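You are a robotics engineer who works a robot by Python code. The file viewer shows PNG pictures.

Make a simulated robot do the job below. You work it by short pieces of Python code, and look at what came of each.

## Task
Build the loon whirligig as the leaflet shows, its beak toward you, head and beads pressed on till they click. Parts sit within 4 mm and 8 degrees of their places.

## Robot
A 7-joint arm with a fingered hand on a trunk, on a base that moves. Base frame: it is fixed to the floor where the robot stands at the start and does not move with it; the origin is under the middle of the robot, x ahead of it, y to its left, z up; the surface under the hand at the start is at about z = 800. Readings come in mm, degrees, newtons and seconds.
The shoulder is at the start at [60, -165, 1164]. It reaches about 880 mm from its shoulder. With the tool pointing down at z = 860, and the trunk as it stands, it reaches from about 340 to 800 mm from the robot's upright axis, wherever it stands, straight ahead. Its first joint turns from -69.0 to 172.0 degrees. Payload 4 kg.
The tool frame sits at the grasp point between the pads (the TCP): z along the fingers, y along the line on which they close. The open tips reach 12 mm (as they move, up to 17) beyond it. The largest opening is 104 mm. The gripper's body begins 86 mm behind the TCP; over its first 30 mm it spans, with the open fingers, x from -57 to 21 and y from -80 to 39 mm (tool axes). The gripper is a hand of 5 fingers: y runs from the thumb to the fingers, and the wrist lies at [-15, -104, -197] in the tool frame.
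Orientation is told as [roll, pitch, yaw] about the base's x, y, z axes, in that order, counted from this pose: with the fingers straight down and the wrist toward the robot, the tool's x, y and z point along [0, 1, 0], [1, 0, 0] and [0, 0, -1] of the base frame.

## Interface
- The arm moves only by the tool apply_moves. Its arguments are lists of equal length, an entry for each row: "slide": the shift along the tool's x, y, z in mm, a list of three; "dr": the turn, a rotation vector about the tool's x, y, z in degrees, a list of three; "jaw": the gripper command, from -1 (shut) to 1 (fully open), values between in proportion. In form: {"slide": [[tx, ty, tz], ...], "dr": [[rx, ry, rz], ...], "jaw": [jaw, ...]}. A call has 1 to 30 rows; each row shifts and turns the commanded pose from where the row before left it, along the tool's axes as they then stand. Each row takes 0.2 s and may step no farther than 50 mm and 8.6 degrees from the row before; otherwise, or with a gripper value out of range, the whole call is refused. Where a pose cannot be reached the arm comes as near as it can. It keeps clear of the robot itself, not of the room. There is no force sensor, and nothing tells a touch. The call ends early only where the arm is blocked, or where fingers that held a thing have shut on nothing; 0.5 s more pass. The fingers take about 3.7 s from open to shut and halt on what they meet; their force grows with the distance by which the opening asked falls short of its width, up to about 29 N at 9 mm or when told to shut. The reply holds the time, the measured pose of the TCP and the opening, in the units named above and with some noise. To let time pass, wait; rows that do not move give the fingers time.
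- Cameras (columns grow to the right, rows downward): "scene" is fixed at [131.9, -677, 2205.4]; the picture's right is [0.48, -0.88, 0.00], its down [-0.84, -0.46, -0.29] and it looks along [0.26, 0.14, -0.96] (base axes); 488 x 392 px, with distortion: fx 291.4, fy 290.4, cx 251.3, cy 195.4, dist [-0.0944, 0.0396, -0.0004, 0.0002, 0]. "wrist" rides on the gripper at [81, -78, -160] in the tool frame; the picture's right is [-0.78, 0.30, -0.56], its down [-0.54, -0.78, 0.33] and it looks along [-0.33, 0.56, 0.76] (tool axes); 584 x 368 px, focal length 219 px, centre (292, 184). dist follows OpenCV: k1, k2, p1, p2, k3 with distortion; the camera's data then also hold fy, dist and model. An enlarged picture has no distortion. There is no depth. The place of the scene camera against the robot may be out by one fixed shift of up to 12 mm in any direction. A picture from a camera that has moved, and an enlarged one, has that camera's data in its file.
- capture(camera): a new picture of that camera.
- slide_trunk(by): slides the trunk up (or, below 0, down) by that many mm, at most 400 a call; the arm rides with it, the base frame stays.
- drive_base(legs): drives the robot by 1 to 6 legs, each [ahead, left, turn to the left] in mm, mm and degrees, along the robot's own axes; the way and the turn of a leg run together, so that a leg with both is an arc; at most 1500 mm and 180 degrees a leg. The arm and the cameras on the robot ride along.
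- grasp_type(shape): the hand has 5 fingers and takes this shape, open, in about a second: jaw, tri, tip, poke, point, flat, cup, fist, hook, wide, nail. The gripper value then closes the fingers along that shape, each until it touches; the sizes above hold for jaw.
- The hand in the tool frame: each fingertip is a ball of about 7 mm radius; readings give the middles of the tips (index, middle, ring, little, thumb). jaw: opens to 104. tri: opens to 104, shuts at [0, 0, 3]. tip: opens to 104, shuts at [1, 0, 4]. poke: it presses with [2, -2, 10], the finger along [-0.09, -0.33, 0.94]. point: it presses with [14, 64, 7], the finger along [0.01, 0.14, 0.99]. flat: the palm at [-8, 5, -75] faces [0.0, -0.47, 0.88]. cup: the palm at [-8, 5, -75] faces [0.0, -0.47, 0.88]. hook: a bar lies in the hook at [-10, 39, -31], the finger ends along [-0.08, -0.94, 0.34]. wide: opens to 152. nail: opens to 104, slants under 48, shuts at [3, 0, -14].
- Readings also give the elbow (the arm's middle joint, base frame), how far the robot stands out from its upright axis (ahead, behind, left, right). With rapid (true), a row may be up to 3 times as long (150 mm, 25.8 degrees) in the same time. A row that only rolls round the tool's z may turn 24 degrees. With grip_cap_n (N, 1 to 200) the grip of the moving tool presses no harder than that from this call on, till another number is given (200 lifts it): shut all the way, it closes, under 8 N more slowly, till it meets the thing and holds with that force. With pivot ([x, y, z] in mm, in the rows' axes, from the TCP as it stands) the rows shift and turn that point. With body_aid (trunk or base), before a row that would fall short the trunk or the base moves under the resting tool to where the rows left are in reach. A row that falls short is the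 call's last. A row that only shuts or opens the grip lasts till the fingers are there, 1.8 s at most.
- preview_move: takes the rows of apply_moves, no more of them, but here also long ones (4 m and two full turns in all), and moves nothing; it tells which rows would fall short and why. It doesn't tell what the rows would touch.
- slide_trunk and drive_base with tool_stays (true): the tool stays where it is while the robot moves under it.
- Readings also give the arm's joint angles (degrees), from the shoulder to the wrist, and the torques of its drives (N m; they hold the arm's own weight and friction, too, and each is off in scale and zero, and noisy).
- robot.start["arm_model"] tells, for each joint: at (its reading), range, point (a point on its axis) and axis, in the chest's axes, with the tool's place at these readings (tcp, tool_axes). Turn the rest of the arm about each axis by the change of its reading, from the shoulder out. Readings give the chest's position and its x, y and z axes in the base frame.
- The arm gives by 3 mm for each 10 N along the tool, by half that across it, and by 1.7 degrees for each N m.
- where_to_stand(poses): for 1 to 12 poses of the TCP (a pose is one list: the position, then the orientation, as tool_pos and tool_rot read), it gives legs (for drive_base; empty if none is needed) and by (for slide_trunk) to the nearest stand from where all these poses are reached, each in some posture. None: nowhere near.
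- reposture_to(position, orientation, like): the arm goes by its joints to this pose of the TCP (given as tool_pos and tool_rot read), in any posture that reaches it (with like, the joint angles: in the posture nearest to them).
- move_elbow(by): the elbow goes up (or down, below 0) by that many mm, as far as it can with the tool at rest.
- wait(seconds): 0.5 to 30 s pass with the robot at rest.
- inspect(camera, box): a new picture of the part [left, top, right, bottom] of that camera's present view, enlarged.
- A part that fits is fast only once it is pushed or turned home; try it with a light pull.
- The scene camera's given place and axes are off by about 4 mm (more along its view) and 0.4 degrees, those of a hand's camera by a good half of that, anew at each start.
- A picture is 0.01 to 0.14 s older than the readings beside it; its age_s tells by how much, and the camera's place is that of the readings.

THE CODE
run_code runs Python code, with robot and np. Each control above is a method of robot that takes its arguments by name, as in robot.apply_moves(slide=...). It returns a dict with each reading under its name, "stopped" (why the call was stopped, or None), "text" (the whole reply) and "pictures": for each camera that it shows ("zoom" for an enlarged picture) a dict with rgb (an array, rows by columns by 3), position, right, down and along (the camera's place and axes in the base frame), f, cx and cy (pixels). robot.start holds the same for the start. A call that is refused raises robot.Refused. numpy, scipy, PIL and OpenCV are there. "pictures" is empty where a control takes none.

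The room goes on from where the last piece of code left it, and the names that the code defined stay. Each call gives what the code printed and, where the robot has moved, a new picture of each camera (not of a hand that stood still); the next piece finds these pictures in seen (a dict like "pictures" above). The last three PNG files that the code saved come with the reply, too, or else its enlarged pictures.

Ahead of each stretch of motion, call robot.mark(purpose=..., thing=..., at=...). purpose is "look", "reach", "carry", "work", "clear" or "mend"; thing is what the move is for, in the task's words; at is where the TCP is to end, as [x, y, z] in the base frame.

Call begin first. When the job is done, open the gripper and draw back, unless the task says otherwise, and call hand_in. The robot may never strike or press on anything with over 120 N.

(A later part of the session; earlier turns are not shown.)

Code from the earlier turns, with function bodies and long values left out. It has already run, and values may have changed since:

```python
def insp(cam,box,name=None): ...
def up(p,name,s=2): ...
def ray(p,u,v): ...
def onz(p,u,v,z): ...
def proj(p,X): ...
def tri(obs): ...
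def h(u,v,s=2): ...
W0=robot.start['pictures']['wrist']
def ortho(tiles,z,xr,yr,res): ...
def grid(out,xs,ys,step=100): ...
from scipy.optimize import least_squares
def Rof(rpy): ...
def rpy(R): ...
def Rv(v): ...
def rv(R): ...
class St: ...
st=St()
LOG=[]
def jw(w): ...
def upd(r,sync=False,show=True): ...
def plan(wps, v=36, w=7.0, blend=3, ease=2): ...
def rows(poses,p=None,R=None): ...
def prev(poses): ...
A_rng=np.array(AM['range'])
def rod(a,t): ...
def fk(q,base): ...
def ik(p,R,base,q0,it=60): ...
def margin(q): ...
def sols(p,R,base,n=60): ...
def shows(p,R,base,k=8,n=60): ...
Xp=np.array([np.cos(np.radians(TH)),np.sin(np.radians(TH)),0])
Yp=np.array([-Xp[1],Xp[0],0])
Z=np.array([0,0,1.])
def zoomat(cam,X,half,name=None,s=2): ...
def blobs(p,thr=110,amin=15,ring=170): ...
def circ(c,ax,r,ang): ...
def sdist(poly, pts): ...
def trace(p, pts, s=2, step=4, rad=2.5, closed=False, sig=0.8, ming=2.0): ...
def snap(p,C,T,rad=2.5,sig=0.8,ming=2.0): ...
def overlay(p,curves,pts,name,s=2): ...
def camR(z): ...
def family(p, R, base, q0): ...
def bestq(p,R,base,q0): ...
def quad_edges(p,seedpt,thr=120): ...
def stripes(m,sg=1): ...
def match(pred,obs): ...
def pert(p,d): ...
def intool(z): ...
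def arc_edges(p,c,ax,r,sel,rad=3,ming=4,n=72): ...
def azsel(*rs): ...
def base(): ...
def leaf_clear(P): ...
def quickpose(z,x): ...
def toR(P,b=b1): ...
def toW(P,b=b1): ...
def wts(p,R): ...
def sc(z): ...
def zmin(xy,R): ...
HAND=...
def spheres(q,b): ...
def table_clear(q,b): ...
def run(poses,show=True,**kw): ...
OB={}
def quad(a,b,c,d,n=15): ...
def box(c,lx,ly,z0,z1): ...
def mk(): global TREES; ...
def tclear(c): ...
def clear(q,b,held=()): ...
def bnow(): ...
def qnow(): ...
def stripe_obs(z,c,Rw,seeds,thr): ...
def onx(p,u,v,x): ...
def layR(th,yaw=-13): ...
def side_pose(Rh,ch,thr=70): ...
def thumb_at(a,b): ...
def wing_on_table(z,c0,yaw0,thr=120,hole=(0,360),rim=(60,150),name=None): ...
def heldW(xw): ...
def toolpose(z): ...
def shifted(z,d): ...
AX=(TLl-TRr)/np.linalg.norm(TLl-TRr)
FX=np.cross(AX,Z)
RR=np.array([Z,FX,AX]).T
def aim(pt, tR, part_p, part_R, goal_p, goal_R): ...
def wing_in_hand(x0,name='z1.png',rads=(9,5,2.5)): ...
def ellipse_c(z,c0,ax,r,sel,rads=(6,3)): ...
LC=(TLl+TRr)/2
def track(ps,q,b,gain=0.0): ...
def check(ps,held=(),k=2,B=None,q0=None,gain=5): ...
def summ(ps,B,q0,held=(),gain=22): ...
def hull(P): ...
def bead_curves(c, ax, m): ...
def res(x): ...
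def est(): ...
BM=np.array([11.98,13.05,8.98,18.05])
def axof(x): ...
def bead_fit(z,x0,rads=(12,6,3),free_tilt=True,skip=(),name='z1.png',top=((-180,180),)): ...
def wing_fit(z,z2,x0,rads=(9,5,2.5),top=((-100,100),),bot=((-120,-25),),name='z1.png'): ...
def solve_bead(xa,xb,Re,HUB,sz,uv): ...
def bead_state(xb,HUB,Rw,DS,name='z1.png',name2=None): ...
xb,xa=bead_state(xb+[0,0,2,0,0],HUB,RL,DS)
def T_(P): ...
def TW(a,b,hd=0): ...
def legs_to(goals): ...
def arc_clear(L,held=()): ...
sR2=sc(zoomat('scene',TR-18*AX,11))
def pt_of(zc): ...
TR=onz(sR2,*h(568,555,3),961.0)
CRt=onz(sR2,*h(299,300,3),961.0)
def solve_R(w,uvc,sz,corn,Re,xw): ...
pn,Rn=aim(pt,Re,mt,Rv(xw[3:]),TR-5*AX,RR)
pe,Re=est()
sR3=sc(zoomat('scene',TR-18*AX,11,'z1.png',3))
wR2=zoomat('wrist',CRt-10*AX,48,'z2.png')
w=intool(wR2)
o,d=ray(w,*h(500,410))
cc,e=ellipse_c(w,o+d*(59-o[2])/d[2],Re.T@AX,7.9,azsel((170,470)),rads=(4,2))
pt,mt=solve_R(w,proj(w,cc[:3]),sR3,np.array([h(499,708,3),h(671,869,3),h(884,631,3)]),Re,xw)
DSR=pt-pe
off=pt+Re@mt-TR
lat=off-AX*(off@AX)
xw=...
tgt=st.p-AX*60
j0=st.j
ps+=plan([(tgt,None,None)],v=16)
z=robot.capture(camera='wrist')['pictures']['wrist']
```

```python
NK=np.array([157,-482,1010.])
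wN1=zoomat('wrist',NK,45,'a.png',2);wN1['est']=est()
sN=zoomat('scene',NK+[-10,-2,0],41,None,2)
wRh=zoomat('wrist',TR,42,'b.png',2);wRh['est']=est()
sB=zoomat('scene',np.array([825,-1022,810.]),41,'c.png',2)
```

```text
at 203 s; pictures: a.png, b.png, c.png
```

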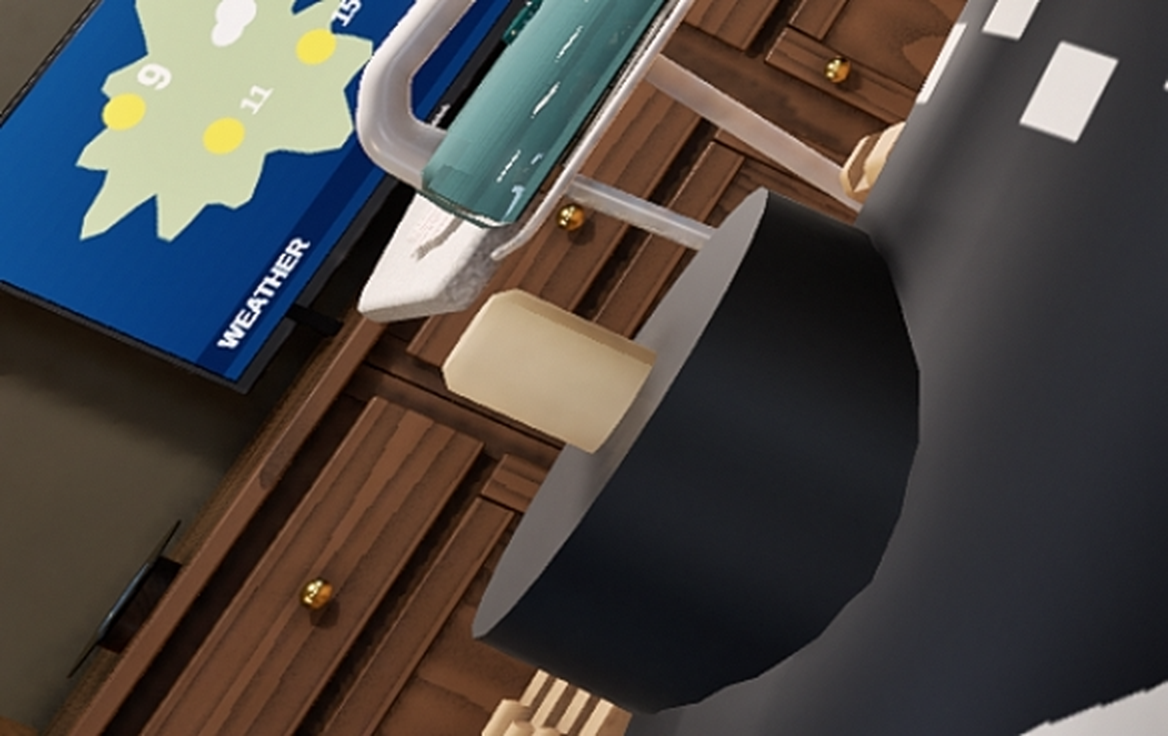

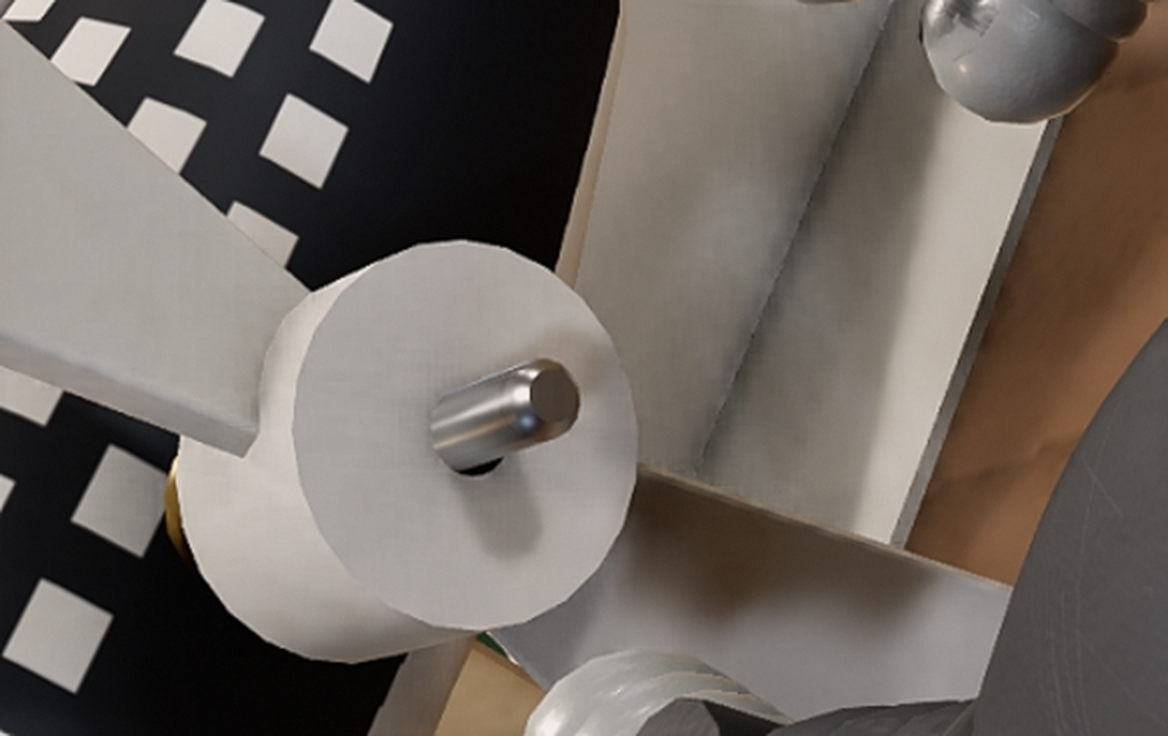

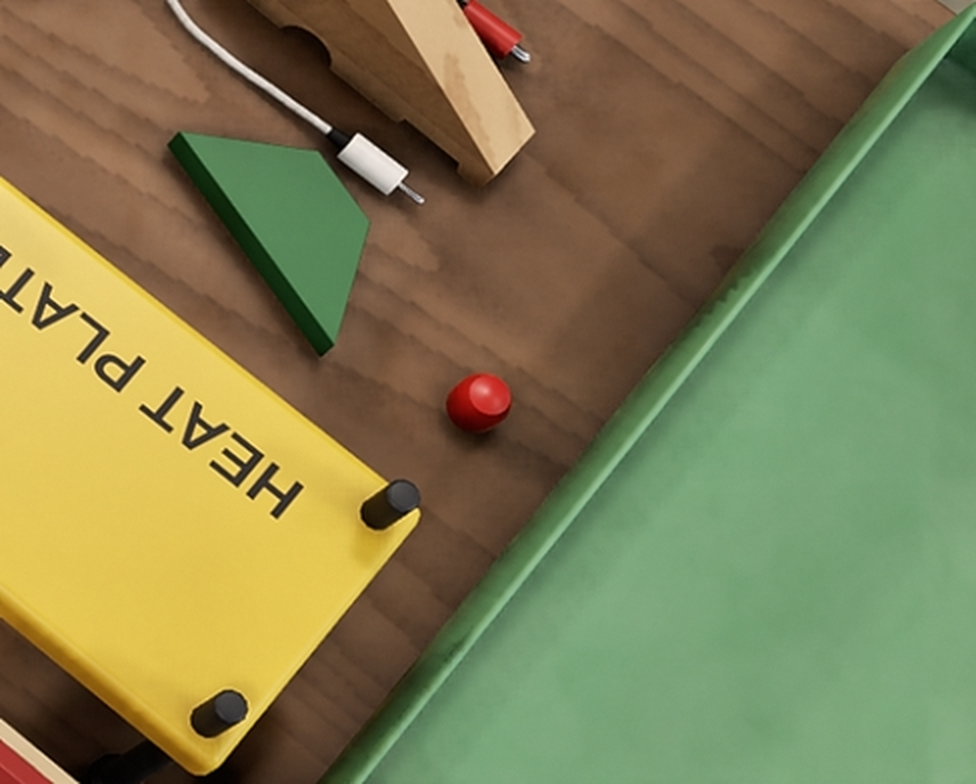

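```python
OB['wingR']=OB['wingL']-OB['wingL'].mean(0)+(CRt-AX*11);mk()
BF=np.array([825,-1022,810.])
for k,v in list(globals().items()):
    if isinstance(v,dict) and 'rgb' in v and 'position' in v:
        d=BF-np.array(v['position'])
        if d@np.array(v['along'])>0:
            u=proj(v,BF);H,W=v['rgb'].shape[:2]
            if 0<u[0]<W and 0<u[1]<H: print(k,np.round(v['position']),np.round(u),round(v['f']))
for k in OB: 
    P=OB[k];print(k,np.round([(P@Xp).min(),(P@Xp).max(),(P@Yp).min(),(P@Yp).max(),P[:,2].min(),P[:,2].max()]))
print(HAND)
```

```text
sB [ 132. -677. 2205.] [239. 194.] 1649
S0 [ 132. -677. 2205.] [376. 193.] 291
W0 [ 310. -112. 1419.] [400. 244.] 219
wAll [ 310. -112. 1419.] [418. 359.] 322
W1 [ 142.   16. 1118.] [390. 137.] 219
sb2 [ 132. -677. 2205.] [239. 191.] 4257
loon [ 227.  483. -485. -385.  802. 1020.]
axle [ 336.  338. -518. -354.  961.  961.]
cabin [ 405.  560. -294.  132.  797. 1068.]
pumpleaf [ 667.  840.  -47.  370.  797. 1068.]
board [ 759.  783. -538.  -96.  797. 1256.]
loonleaf [1013. 1196. -521.  -89.  797. 1065.]
head [294. 394. 179. 219. 797. 876.]
roof [ 533.  733. -600. -350.  797.  900.]
sample [ 573.  743. -979. -719.  797. 1000.]
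heat [ 791.  941. -812. -557.  797.  915.]
gableL [989. 990.  68. 266. 797. 875.]
gableR [1129. 1153. -753. -553.  797.  880.]
pump [1087. 1309.  515.  845.  797. 1300.]
log [ 273.  326. -130.   74.  796.  826.]
wingL [ 320.  354. -387. -371.  853. 1069.]
beadL [ 325.  349. -365. -345.  949.  972.]
probe [895. 935. -28.  34. 797. 965.]
redtray [1170. 1310.  105.  315.  797.  850.]
fan [ 790.  870. -300. -100.  797. 1050.]
wingR [ 319.  353. -501. -485.  853. 1069.]
[([0, 0, 0], 18), ([0, 35, -40], 25), ([0, -35, -40], 25), ([-35, 15, -60], 30), ([-15, -10, -100], 48), ([-15, -50, -140], 48), ([81, -78, -165], 40), ([40, -85, -175], 30)]
at 203 s; pictures: none, as the robot has not moved
```

```python
up(W0,'a.png',2)
s1=zoomat('scene',np.array([900,-1100,810.]),110,'b.png',2)
print(T_(BF))
zb=sc(sB)
for nm,uv,zs_ in (('bead top',(487,395),(817,)),('pin top',(402,497),(870,890,915)),('pin base',(378,512),(850,870,890)),('rim1',(600,440),(860,880,900)),('rim2',(880,100),(860,880,900)),('rim3',(340,760),(860,880,900)),('gable',(535,130),(810,830))):
    for z_ in zs_: print(nm,z_,T_(onz(zb,*h(*uv),z_)))
```

```text
[1034. -810.  810.]
bead top 817 [1039. -810.  817.]
pin top 870 [ 949. -802.  870.]
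pin top 890 [ 939. -799.  890.]
pin top 915 [ 927. -796.  915.]
pin base 850 [ 947. -801.  850.]
pin base 870 [ 937. -798.  870.]
pin base 890 [ 928. -796.  890.]
rim1 860 [1031. -852.  860.]
rim1 880 [1020. -848.  880.]
rim1 900 [1009. -845.  900.]
rim2 860 [1244. -856.  860.]
rim2 880 [1230. -853.  880.]
rim2 900 [1216. -849.  900.]
rim3 860 [ 844. -849.  860.]
rim3 880 [ 836. -846.  880.]
rim3 900 [ 827. -842.  900.]
gable 810 [1162. -755.  810.]
gable 830 [1150. -754.  830.]
at 203 s; pictures: a.png, b.png
```

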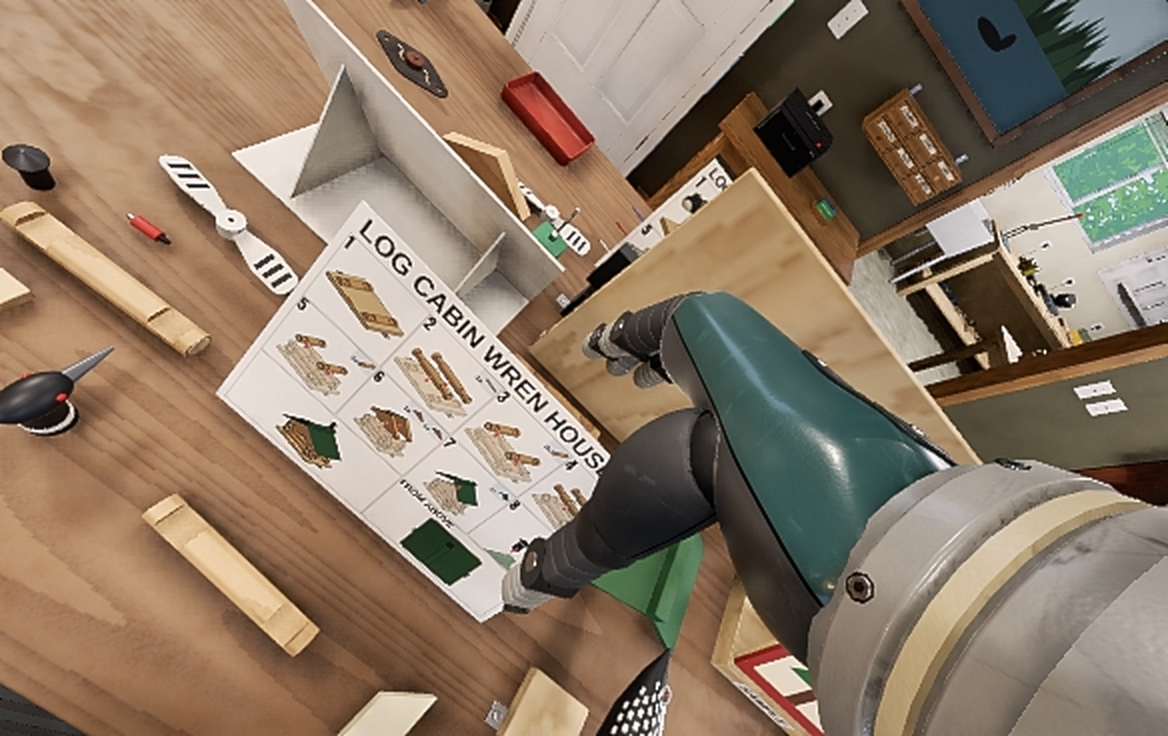

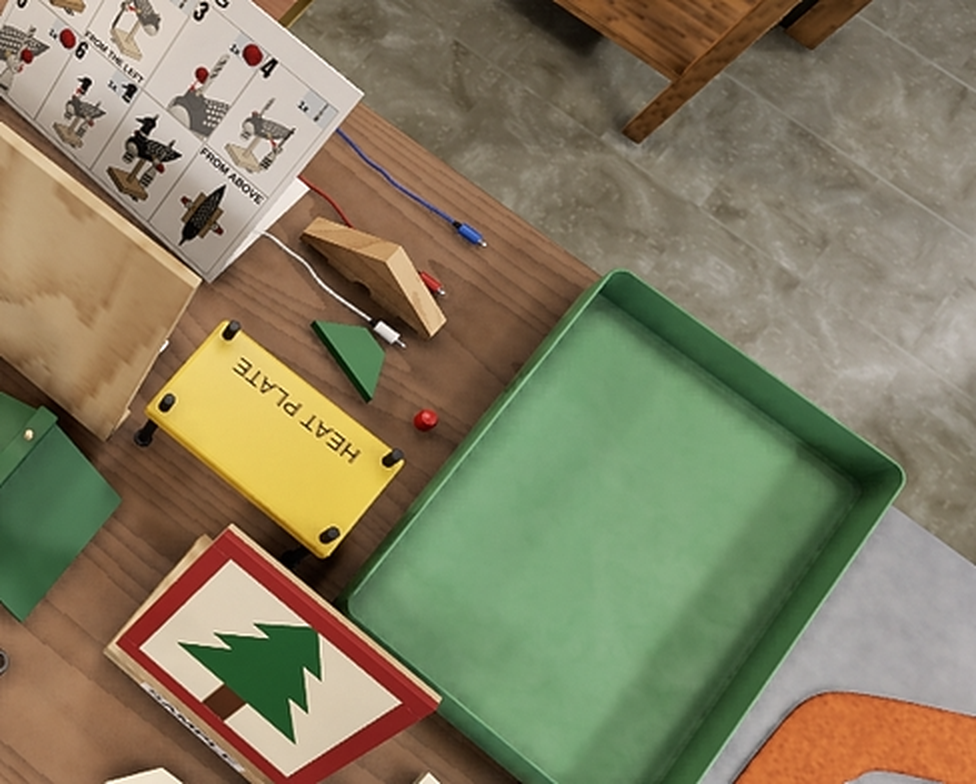

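```python
for uv in ((590,441),(715,287),(860,100),(322,775),(450,612)): print('foot',T_(onz(zb,*h(*uv),795.3)))
for uv in ((612,448),(737,295),(880,115),(355,775),(470,628)): print('rim inner',[T_(onz(zb,*h(*uv),z_)) for z_ in (860,880)])
z1=sc(s1)
ft=onz(z1,*h(730,388),798);print('far foot',T_(ft))
for z_ in (850,860,870,880,890,900): print(z_,T_(onz(z1,*h(755,362),z_)),T_(onz(z1,*h(905,475),z_)),T_(onz(z1,*h(350,605),z_)))
print('workbench leg',T_(onz(z1,*h(632,135),0)))
BFt=onz(zb,*h(488,395),795.3+BM[3]);print(BFt,BM)
print([ (l['tool_pos'],l['tool_rot'],l['joint angles'],l['chest position'],l['robot x, y, heading']) for l in LOG if abs(l['tool_pos'][2]-813.5)<2][-3:])
```

```text
foot [1063. -860.  795.]
foot [1162. -861.  795.]
foot [1284. -860.  795.]
foot [ 860. -858.  795.]
foot [ 957. -858.  795.]
rim inner [array([1032., -858.,  860.]), array([1021., -854.,  880.])]
rim inner [array([1125., -859.,  860.]), array([1113., -856.,  880.])]
rim inner [array([1238., -860.,  860.]), array([1224., -856.,  880.])]
rim inner [array([ 843., -857.,  860.]), array([ 835., -854.,  880.])]
rim inner [array([ 926., -857.,  860.]), array([ 917., -854.,  880.])]
far foot [ 1326. -1065.   798.]
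850 [ 1335. -1054.   850.] [ 1328. -1254.   850.] [ 782. -865.  850.]
860 [ 1328. -1051.   860.] [ 1320. -1249.   860.] [ 778. -863.  860.]
870 [ 1320. -1048.   870.] [ 1313. -1244.   870.] [ 774. -861.  870.]
880 [ 1312. -1045.   880.] [ 1305. -1240.   880.] [ 771. -859.  880.]
890 [ 1305. -1042.   890.] [ 1297. -1235.   890.] [ 767. -858.  890.]
900 [ 1297. -1039.   900.] [ 1290. -1230.   900.] [ 764. -856.  900.]
workbench leg [2260. -884.    0.]
[  832.25 -1024.43   813.35] [11.98 13.05  8.98 18.05]
[([163.0, -787.5, 813.5], [0.2, 0.2, -68.1], [28.0, 42.4, 25.2, 37.5, 13.5, -47.3, 10.7], [-135.1, 12.3, 1274.9], [-136.7, 17.5, -13.1]), ([163.5, -787.3, 813.5], [0.2, 0.2, -68.1], [28.1, 42.3, 25.2, 37.5, 13.4, -47.3, 10.7], [-134.8, 12.4, 1274.9], [-136.7, 17.5, -13.1]), ([1023.6, -190.4, 811.9], [0.2, -0.2, 173.2], [30.3, 11.3, -39.6, 76.3, 9.3, -62.3, 31.4], [1622.7, -353.0, 1276.6], [1600.2, -350.8, 166.9])]
at 203 s; pictures: none, as the robot has not moved
```

```python
def PT(a,b,z): return a*Xp+b*Yp+z*Z
OB['tray']=np.vstack([quad(PT(775,-858,797),PT(1330,-860,797),PT(1330,-860,866),PT(775,-858,866)),quad(PT(1330,-860,797),PT(1330,-1250,797),PT(1330,-1250,866),PT(1330,-860,866))]);mk()
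print(A_rng)
for Xs in (1620,1660,1700):
    for Ys in (-950,-870,-800,-720):
        g=TW(Xs,Ys,-180);B=(*g,1275.)
        Rg=Rof([0,0,166.6]);pg=np.r_[BFt[:2],813.5]
        print(Xs,Ys,bestq(pg,Rg,B,np.array([30.3, 11.3, -39.6, 76.3, 9.3, -62.3, 31.4])))
B=bnow()
pT=toW([420,-40,945],B);RT=Rof([0,-20,B[2]])
ps=plan([(st.p-AX*50+Z*5,st.R@Rv(rv(st.R.T@RT)*.15),None),(pT,RT,jw(44))])
qT=check(ps,gain=22)
```

```text
[[ -66.  170.]
 [ -23.  147.]
 [-147.  147.]
 [   2.  144.]
 [-164.  164.]
 [-115.  115.]
 [-172.  172.]]
1620 -950 (54, array([ 58.,  42., -91.,  90.,  27., -51.,  73.]))
1620 -870 (55, array([ 53.,  32., -84.,  88.,  23., -60.,  73.]))
1620 -800 (45, array([ 55.,  22., -86.,  84.,  21., -64.,  77.]))
1620 -720 (33, array([ 57.,  10., -89.,  75.,  22., -67.,  80.]))
1660 -950 (61, array([ 55.,  38., -82.,  81.,  30., -50.,  63.]))
1660 -870 (51, array([ 63.,  28., -94.,  79.,  30., -53.,  75.]))
1660 -800 (42, array([ 58.,  19., -87.,  74.,  26., -59.,  73.]))
1660 -720 (30, array([ 59.,   7., -89.,  65.,  26., -61.,  76.]))
1700 -950 (56, array([ 58.,  33., -84.,  70.,  36., -46.,  58.]))
1700 -870 (46, array([ 60.,  23., -86.,  68.,  32., -51.,  64.]))
1700 -800 (37, array([ 61.,  14., -88.,  63.,  31., -54.,  68.]))
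1700 -720 (25, array([ 62.,   2., -90.,  52.,  31., -54.,  71.]))
0 [ 198. -621.  959.] [  9.  19. -33.  94. 109. -53.  -1.] 0.0 elbow [-260. -693.  957.] hand:axle 25 | arm:table 92
2 [ 189. -653.  961.] [ 11.  26. -34. 102. 100. -47.   8.] 0.0 elbow [-286. -723.  974.] hand:axle 58 | arm:table 128
4 [ 176. -676.  961.] [ 12.  34. -37. 111.  83. -41.  22.] 0.0 elbow [-315. -753.  997.] hand:axle 84 | arm:table 168
6 [ 162. -692.  958.] [ 12.  38. -38. 119.  59. -41.  40.] 0.0 elbow [-334. -764. 1011.] hand:axle 104 | arm:table 200
8 [ 148. -707.  955.] [ 10.  38. -37. 127.  38. -50.  52.] 0.0 elbow [-340. -758. 1010.] hand:axle 124 | arm:table 223
10 [ 134. -723.  952.] [  9.  37. -38. 132.  20. -60.  57.] 0.0 elbow [-338. -750. 1003.] hand:table 138 | arm:wingR 226
12 [ 120. -738.  949.] [  9.  35. -42. 135.   4. -71.  58.] 0.0 elbow [-330. -740.  994.] hand:wingR 127 | arm:wingR 209
14 [ 106. -754.  946.] [  8.  31. -47. 136. -13. -80.  57.] 0.0 elbow [-319. -727.  984.] hand:wingR 105 | arm:wingR 190
16 [  98. -762.  945.] [  7.  29. -48. 136. -21. -83.  54.] 0.0 elbow [-314. -716.  977.] hand:wingR 96 | arm:wingR 180
at 203 s; pictures: none, as the robot has not moved
```

```python
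def route_clear(L,q,held=(),b0=None):
    b=base().copy() if b0 is None else np.array(b0,float);z_=bnow()[3]
    for a,l,t in L:
        out=[];n=max(10,int(np.hypot(a,l)/30))
        for i in range(n):
            hd=np.radians(b[2]+t/2/n);b+=[(a*np.cos(hd)-l*np.sin(hd))/n,(a*np.sin(hd)+l*np.cos(hd))/n,t/n];out.append((clear(q,(*b,z_),held).split(' | '),T_(np.r_[b[:2],0])[:2]))
        print([a,l,t],[min([o[0][j] for o in out],key=lambda s:float(s.split()[-1])) for j in range(len(out[0][0]))],[tuple(out[i][1].astype(int).tolist()) for i in (n//4,n//2,3*n//4,n-1)])
pT=toW([450,-70,950],B)
ps=plan([(st.p-AX*50+Z*3,st.R@Rv(rv(st.R.T@RT)*.15),None),(pT,RT,None)])
qT=summ(ps,B,qnow())
G=[TW(-190,-330,-90),TW(-190,825,-90),TW(150,1165,-180),TW(1620,1165,-180),TW(1860,900,-180),TW(1840,-560,-180),TW(1640,-900,-180)]
route_clear(legs_to(G),qT)
```

```text
17 rows; margin 10 err 0.0 ['hand:axle 59', 'arm:table 127'] end [ 10.  35. -44. 134. -13. -80.  55.]
[-168.8, -67.5, -55.2] ['hand:table 136', 'arm:wingR 242'] [(-109, -425), (-151, -391), (-174, -362), (-190, -330)]
[-1155.0, -8.1, 0.0] ['hand:loon 385', 'arm:loon 463'] [(-190, -26), (-190, 278), (-190, 551), (-190, 825)]
[-534.1, -3.7, -90.0] ['hand:table 427', 'arm:table 495'] [(-154, 977), (-79, 1076), (27, 1142), (150, 1165)]
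[-1470.0, -10.3, 0.0] ['hand:pump 272', 'arm:pump 347'] [(540, 1165), (900, 1165), (1260, 1165), (1620, 1165)]
[-241.8, 263.3, 0.0] ['hand:pump 168', 'arm:pump 280'] [(1686, 1093), (1751, 1021), (1816, 948), (1860, 900)]
[9.8, 1460.1, 0.0] ['hand:pump 88', 'arm:pump 237'] [(1855, 505), (1850, 140), (1845, -225), (1840, -560)]
[197.6, 341.4, 0.0] ['hand:tray 72', 'arm:tray 179'] [(1779, -664), (1732, -743), (1686, -821), (1640, -900)]
at 203 s; pictures: none, as the robot has not moved
```

```python
robot.mark(purpose='reach',thing='right bead',at=[float(BFt[0]),float(BFt[1]),813.5])
r=run(ps,show=False)
assert not r['stopped']
r=upd(robot.drive_base(legs=legs_to(G[:4])),sync=True)
print(T_(np.r_[base()[:2],0]),base())
```

```text
time_s: 227.4
tool_pos: [1431.0, 906.0, 950.6]
tool_rot: [0.0, -20.1, 164.5]
grip_width: 45.4
shape: tri
fingertips: [[9.7, 29.2, 4.7], [-8.7, 30.6, 4.1], [-24.7, -7.1, -54.9], [-36.2, -7.9, -62.0], [0.1, -32.0, 3.5]]
joint angles: [8.1, 31.3, -41.2, 133.8, -14.2, -79.5, 51.1]
joint torques: [6.79, 3.09, 3.5, 5.94, -0.7, 0.72, 0.0]
elbow: [1823.3, 1066.0, 982.4]
trunk travel left (down, up): [-770.0, 140.0]
robot x, y, heading: [1846.7, 714.8, 164.7]
stands out: [503.0, 240.0, 240.0, 410.0]
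chest position: [1849.7, 720.4, 1274.3]
chest axes: [[-0.9644, 0.2643, -0.0007], [-0.2643, -0.9644, 0.0021], [-0.0001, 0.0022, 1.0]]
cut short: leg 3
stopped None cmd [1431.   906.   950.6] err [0. 0. 0.] [0. 0. 0.]
[1639. 1112.    0.] [1846.7  714.8  164.7]
at 227 s; pictures: scene, wrist
```

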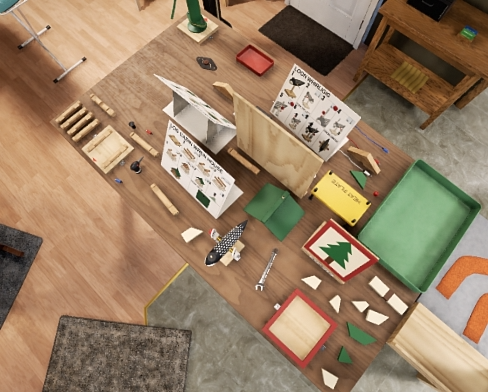

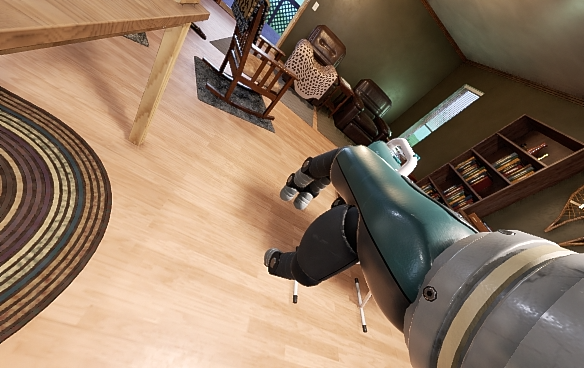

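```python
G2=[TW(1890,930,-180),TW(1850,-540,-180),TW(1660,-900,-180)]
L=legs_to(G2);route_clear(L,qnow())
r=upd(robot.drive_base(legs=L),sync=True)
print(T_(np.r_[base()[:2],0]),base())
z=robot.capture(camera='wrist')['pictures']['wrist'];up(z,'a.png',2);wF0=z;wF0['est']=est()
```

```text
[-255.7, 175.9, 1.9] ['hand:pump 205', 'arm:pump 292'] [(1713, 1056), (1789, 1002), (1839, 966), (1890, 930)]
[29.7, 1470.2, 0.0] ['hand:pump 110', 'arm:pump 260'] [(1879, 540), (1870, 180), (1860, -180), (1850, -540)]
[187.5, 361.3, 0.0] ['hand:tray 73', 'arm:tray 182'] [(1792, -651), (1748, -734), (1704, -817), (1660, -900)]
time_s: 238.9
tool_pos: [997.2, -1053.9, 950.6]
tool_rot: [-0.1, -20.0, 166.8]
grip_width: 45.4
shape: tri
fingertips: [[9.7, 29.2, 4.7], [-8.7, 30.6, 4.1], [-24.7, -7.1, -54.9], [-36.2, -7.9, -62.0], [0.1, -32.0, 3.5]]
joint angles: [8.1, 31.3, -41.2, 133.9, -14.2, -79.5, 51.1]
joint torques: [6.21, 3.4, 3.47, 6.16, -0.7, 0.78, 0.01]
elbow: [1384.4, -876.6, 985.7]
trunk travel left (down, up): [-770.0, 140.0]
robot x, y, heading: [1417.5, -1228.4, 167.0]
stands out: [504.0, 240.0, 240.0, 409.0]
chest position: [1422.4, -1224.5, 1275.0]
chest axes: [[-0.9741, 0.2263, -0.0014], [-0.2263, -0.9741, 0.0019], [-0.0009, 0.0022, 1.0]]
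stopped None cmd [  997.2 -1053.9   950.6] err [0. 0. 0.] [0. 0. 0.]
[1657. -878.    0.] [ 1417.5 -1228.4   167. ]
at 239 s; pictures: scene, wrist, a.png
```

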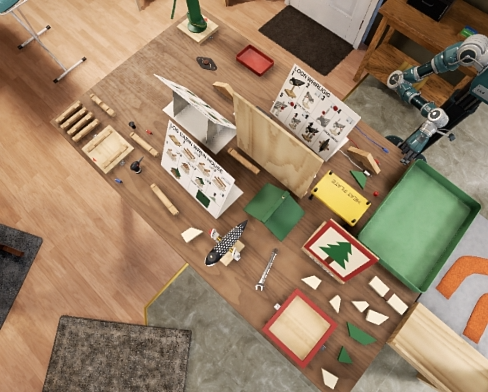

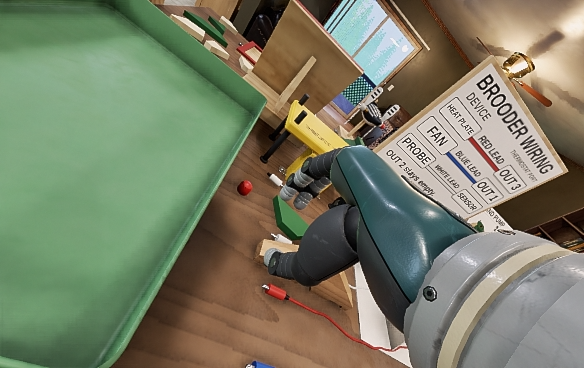

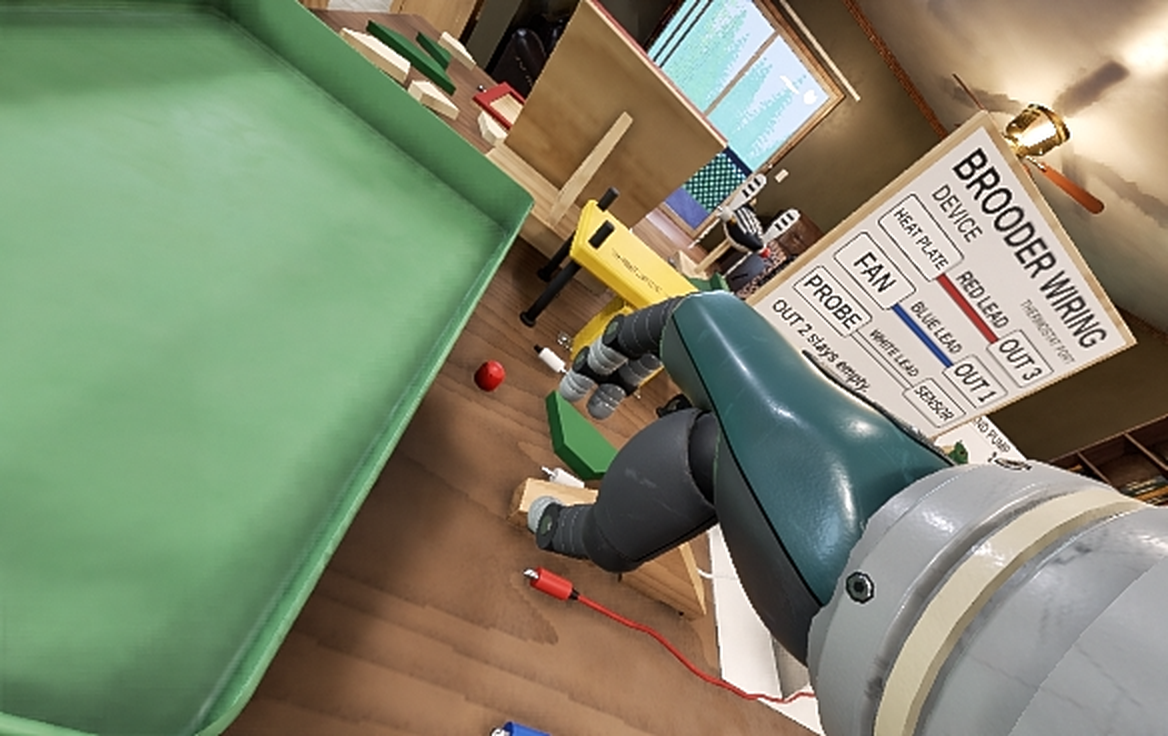

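```python
wF1=zoomat('wrist',BFt,49,'a.png',2);wF1['est']=est()
rgb=wF1['rgb'].astype(float);m=(rgb[...,0]>60)&(rgb[...,0]>2.6*rgb[...,1])
from scipy import ndimage as ni
lab,n=ni.label(m);k=1+np.argmax(ni.sum(m,lab,range(1,n+1)));mm=ni.binary_fill_holes(lab==k);vv,uu=np.nonzero(mm)
print(uu.mean(),vv.mean(),mm.sum())
print(onz(wF1,uu.mean(),vv.mean(),803.5))
print(tri([(wF1,uu.mean(),vv.mean()),(zb,*h(479,403))]))
print(xb)
```

```text
290.9770928779675 179.59017076218242 4802
[  820.85 -1020.35   803.5 ]
(array([  828.14, -1023.47,   810.33]), [0.47, 0.47])
[-1.66  1.55 15.36  2.01  0.96]
at 239 s; pictures: a.png
```

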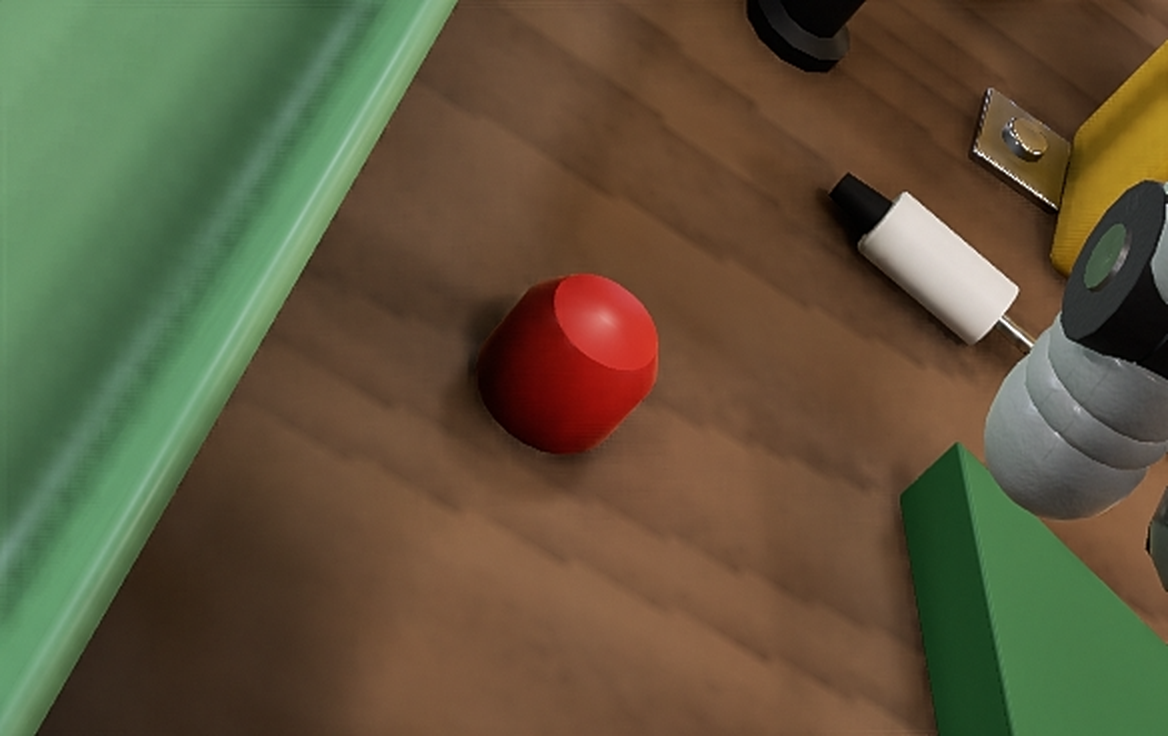

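```python
pe,Re=wF1['est']
M0=onz(wF1,uu.mean(),vv.mean(),804.5)-Z*8.5
a=Re.T@(-Z);t0=np.degrees(np.cross([0,0,1],a)/np.linalg.norm(np.cross([0,0,1],a))*np.arccos(a[2]))
x=bead_fit(wF1,np.r_[Re.T@(M0-pe),t0[:2]],free_tilt=False)
M1=pe+Re@x[:3];print(M0,M1)
Rg=Rof([0,0,167.0])
hov=np.r_[M1[:2],850.]-Rg@[-.3,1.5,0]
ps=plan([(hov+Z*60+Xp*25,Rg,None),(hov,Rg,None)],v=30)
check(ps,gain=22);prev(ps)
```

```text
bead [ 10.13 110.83 204.03  19.99   0.  ] sd [0.13 0.35 0.63 0.01 0.01] med 0.15 129
[  821.88 -1020.87   796.  ] [  825.09 -1023.63   797.57]
0 [  989. -1052.   948.] [ 10.  31. -40. 132. -11. -79.  50.] 0.0 elbow [1375. -879.  984.] hand:gableR 79 | arm:tray 188
2 [  945. -1045.   936.] [ 18.  28. -39. 122.  -2. -81.  47.] 0.0 elbow [1330. -886.  988.] hand:gableR 59 | arm:table 172
4 [  893. -1037.   922.] [ 27.  24. -39. 108.   8. -81.  43.] 0.0 elbow [1276. -893. 1003.] hand:gableR 57 | arm:table 157
6 [  852. -1030.   895.] [ 34.  21. -41.  94.  14. -77.  41.] 0.0 elbow [1240. -901. 1017.] hand:tray 38 | arm:gableR 144
8 [  830. -1025.   858.] [ 36.  20. -44.  84.  14. -70.  41.] 0.0 elbow [1228. -909. 1021.] hand:tray 29 | arm:gableR 112
9 [  826. -1024.   850.] [ 36.  20. -45.  82.  14. -68.  41.] 0.0 elbow [1226. -909. 1022.] hand:tray 28 | arm:gableR 105
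10 every row is in reach
fingertips at the last pose, as now bent (base frame): [[795.0, -1027.0, 847.0], [799.0, -1011.0, 847.0], [839.0, -1003.0, 906.0], [842.0, -993.0, 913.0], [856.0, -1033.0, 848.0]]
at 239 s; pictures: scene, wrist, z1.png
```

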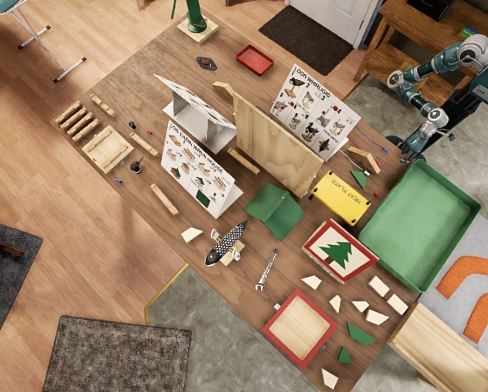

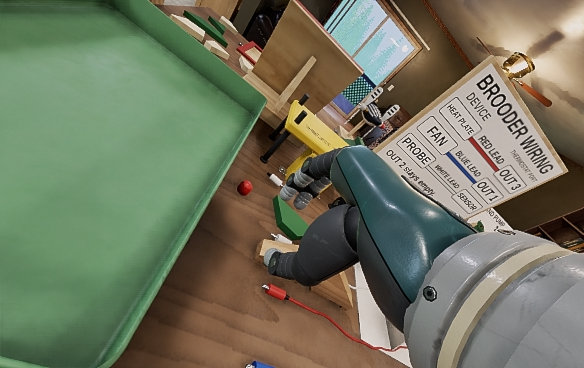

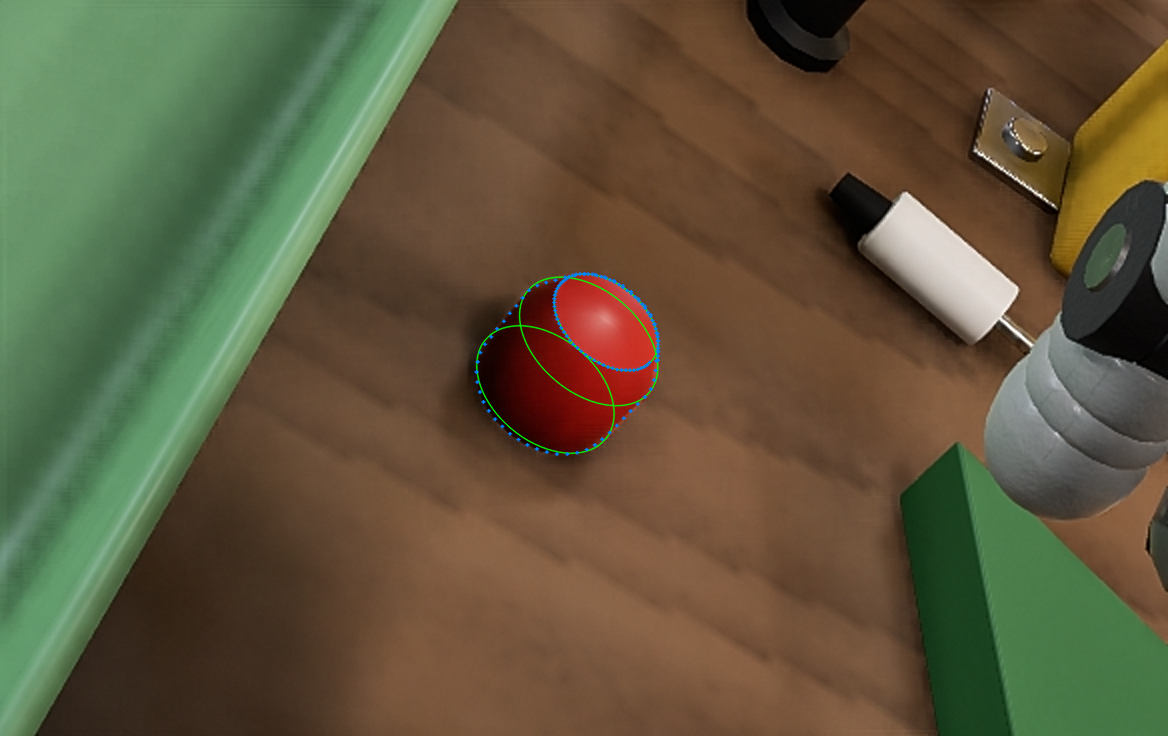

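```python
hov[2]=842
ps=plan([(hov+Z*68+Xp*20,Rg,None),(hov,Rg,None)],v=30)
robot.mark(purpose='reach',thing='right bead',at=[float(hov[0]),float(hov[1]),813.5])
run(ps)
pe,Re=est()
def tilt0(Re,d=-Z):
    a=Re.T@d;c=np.cross([0,0,1],a);return np.degrees(c/np.linalg.norm(c)*np.arccos(a[2]))[:2]
z=zoomat('wrist',M1+Z*8,42)
x=bead_fit(z,np.r_[Re.T@(M1-pe),tilt0(Re)],rads=(25,12,6,3),free_tilt=False)
M2=pe+Re@x[:3];print(pe,M2)
```

```text
time_s: 242.0
tool_pos: [826.2, -1025.8, 844.2]
tool_rot: [0.1, -0.2, 167.0]
grip_width: 45.4
shape: tri
fingertips: [[9.7, 29.2, 4.7], [-8.7, 30.6, 4.1], [-24.7, -7.1, -54.9], [-36.2, -7.9, -62.0], [0.1, -32.0, 3.5]]
joint angles: [32.4, 15.8, -38.5, 82.7, 9.8, -69.1, 36.7]
joint torques: [14.76, -0.1, 3.55, 6.1, -0.37, 0.65, 0.01]
elbow: [1233.4, -930.7, 1002.9]
joints allow a turn about the tool's z of: [100.0, -110.0]
trunk travel left (down, up): [-770.0, 140.0]
robot x, y, heading: [1417.3, -1228.7, 167.0]
stands out: [691.0, 240.0, 240.0, 325.0]
chest position: [1418.5, -1223.7, 1275.2]
chest axes: [[-0.974, 0.2264, -0.0026], [-0.2264, -0.974, 0.0017], [-0.0022, 0.0022, 1.0]]
stopped None cmd [  826.48 -1024.26   842.  ] err [-0.28 -1.54  2.2 ] [-0.05  0.22  0.  ]
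bead [-2.95 -0.42 48.13  0.25 -0.15] sd [0.04 0.04 0.1  0.01 0.02] med 0.23 185
[  825.43 -1025.54   843.69] [  826.27 -1022.84   795.55]
at 242 s; pictures: scene, wrist, z1.png
```

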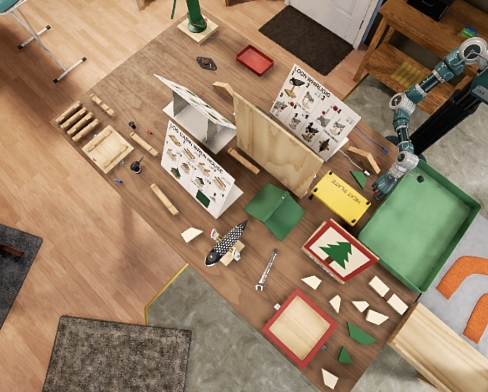

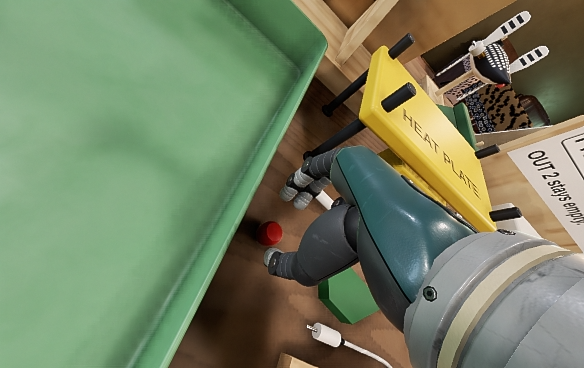

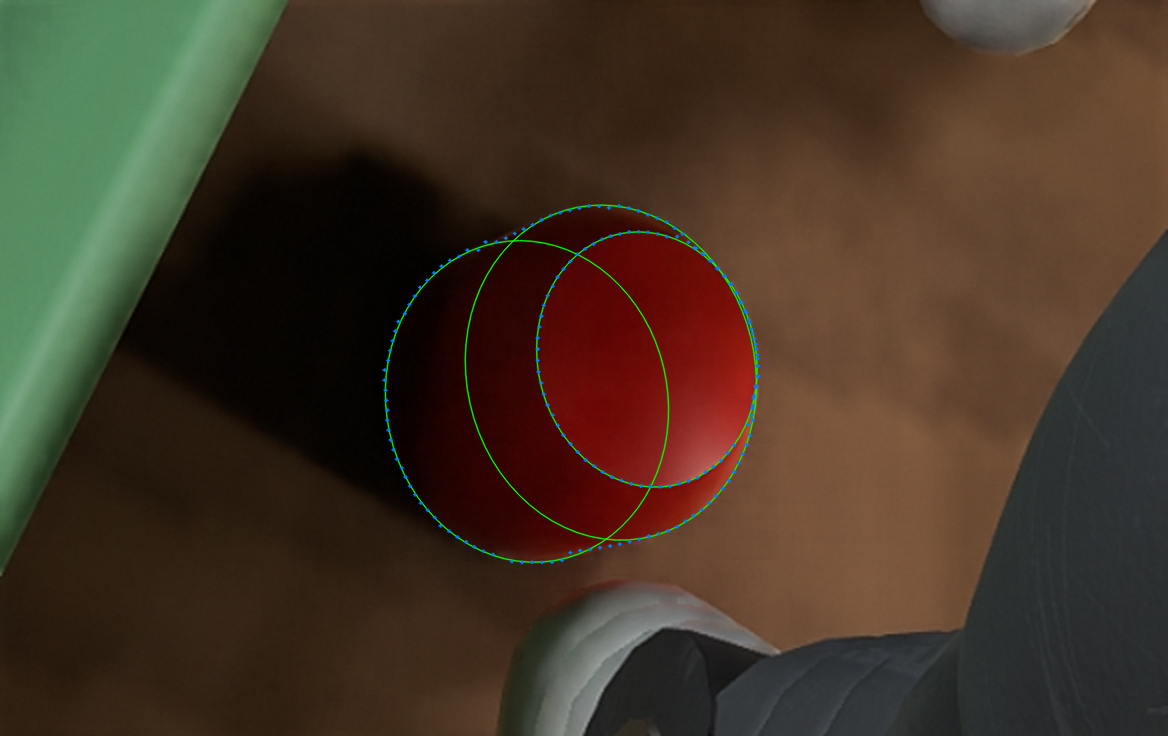

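```python
tg=st.p+Re@(x[:3]-[-.3,1.5,17.2])
run(plan([(tg,None,None)],v=12),show=False)
pe,Re=est();print(pe,st.p)
z=zoomat('wrist',M2+Z*8,42)
x=bead_fit(z,np.r_[Re.T@(M2-pe),tilt0(Re)],rads=(15,6,3),free_tilt=False,skip=((235,300),))
print(pe+Re@x[:3])
```

```text
[  827.64 -1022.89   811.65] [  828.8  -1022.16   811.06]
bead [ 0.9   0.99 15.99  0.23  0.1 ] sd [0.05 0.05 0.09 0.01 0.07] med 0.24 178
[  826.4  -1023.58   795.66]
at 243 s; pictures: scene, wrist, z1.png
```

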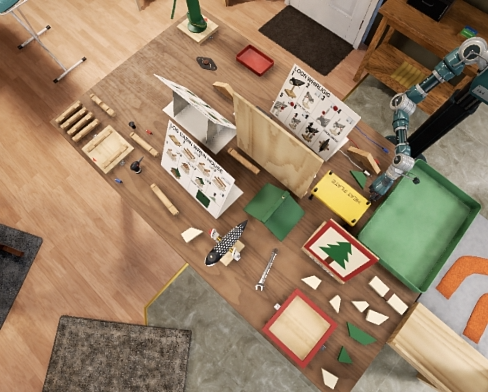

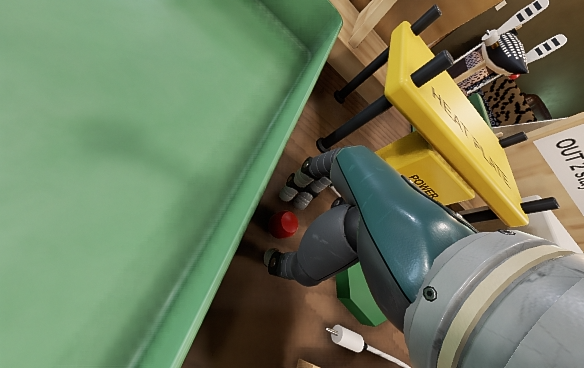

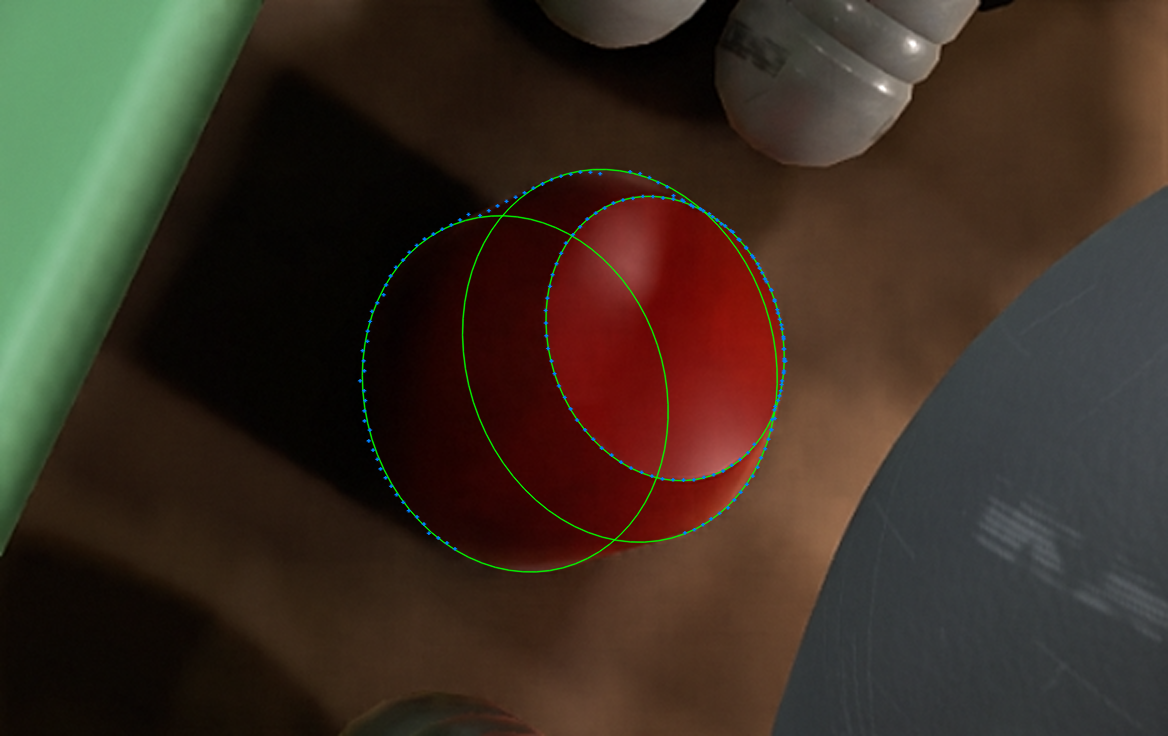

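```python
tg=st.p+Re@np.array([1.0,0,0])
run([(tg,st.R,jw(36)),(tg,st.R,jw(26)),(tg,st.R,jw(15))],grip_cap_n=10)
pe,Re=est();print(pe,st.p)
z=zoomat('wrist',st.mp+st.mR@[0,0,8],42)
xb=bead_fit(z,np.r_[Re.T@(M2-pe),tilt0(Re)],skip=((205,330),),top=((-80,150),))
print([ (l['grip_width'],l['fingertips']) for l in LOG if abs(l['tool_pos'][2]-813.5)<.3][-1:])
```

```text
time_s: 245.6
tool_pos: [828.3, -1023.6, 812.7]
tool_rot: [0.1, -0.2, 167.0]
grip_width: 21.2
shape: tri
fingertips: [[7.9, 15.9, 2.6], [-8.9, 17.1, 3.1], [-24.4, -6.7, -60.0], [-36.2, -8.3, -64.7], [0.4, -14.7, 1.8]]
joint angles: [30.8, 15.4, -38.8, 79.0, 8.5, -64.4, 37.0]
joint torques: [14.23, 0.33, 3.54, 6.35, -0.31, 0.7, -0.02]
elbow: [1238.8, -931.4, 996.5]
joints allow a turn about the tool's z of: [100.0, -100.0]
trunk travel left (down, up): [-770.0, 140.0]
robot x, y, heading: [1417.3, -1228.7, 167.0]
stands out: [680.0, 240.0, 240.0, 322.0]
chest position: [1418.5, -1223.7, 1275.2]
chest axes: [[-0.974, 0.2264, -0.0026], [-0.2264, -0.974, 0.0017], [-0.0021, 0.0023, 1.0]]
stopped None cmd [  828.57 -1023.14   811.06] err [-0.27 -0.46  1.64] [-0.05  0.22  0.  ]
[  827.99 -1023.7    812.48] [  828.57 -1023.14   811.06]
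bead [-1.08  2.9  15.12  2.8   0.09] sd [0.07 0.1  0.15 0.13 0.08] med 0.26 126
[(18.9, [[8.0, 14.5, 3.0], [-7.8, 16.3, 2.8], [-24.1, -6.1, -61.2], [-36.0, -7.0, -66.8], [0.9, -15.6, 3.3]])]
at 246 s; pictures: scene, wrist, z1.png
```

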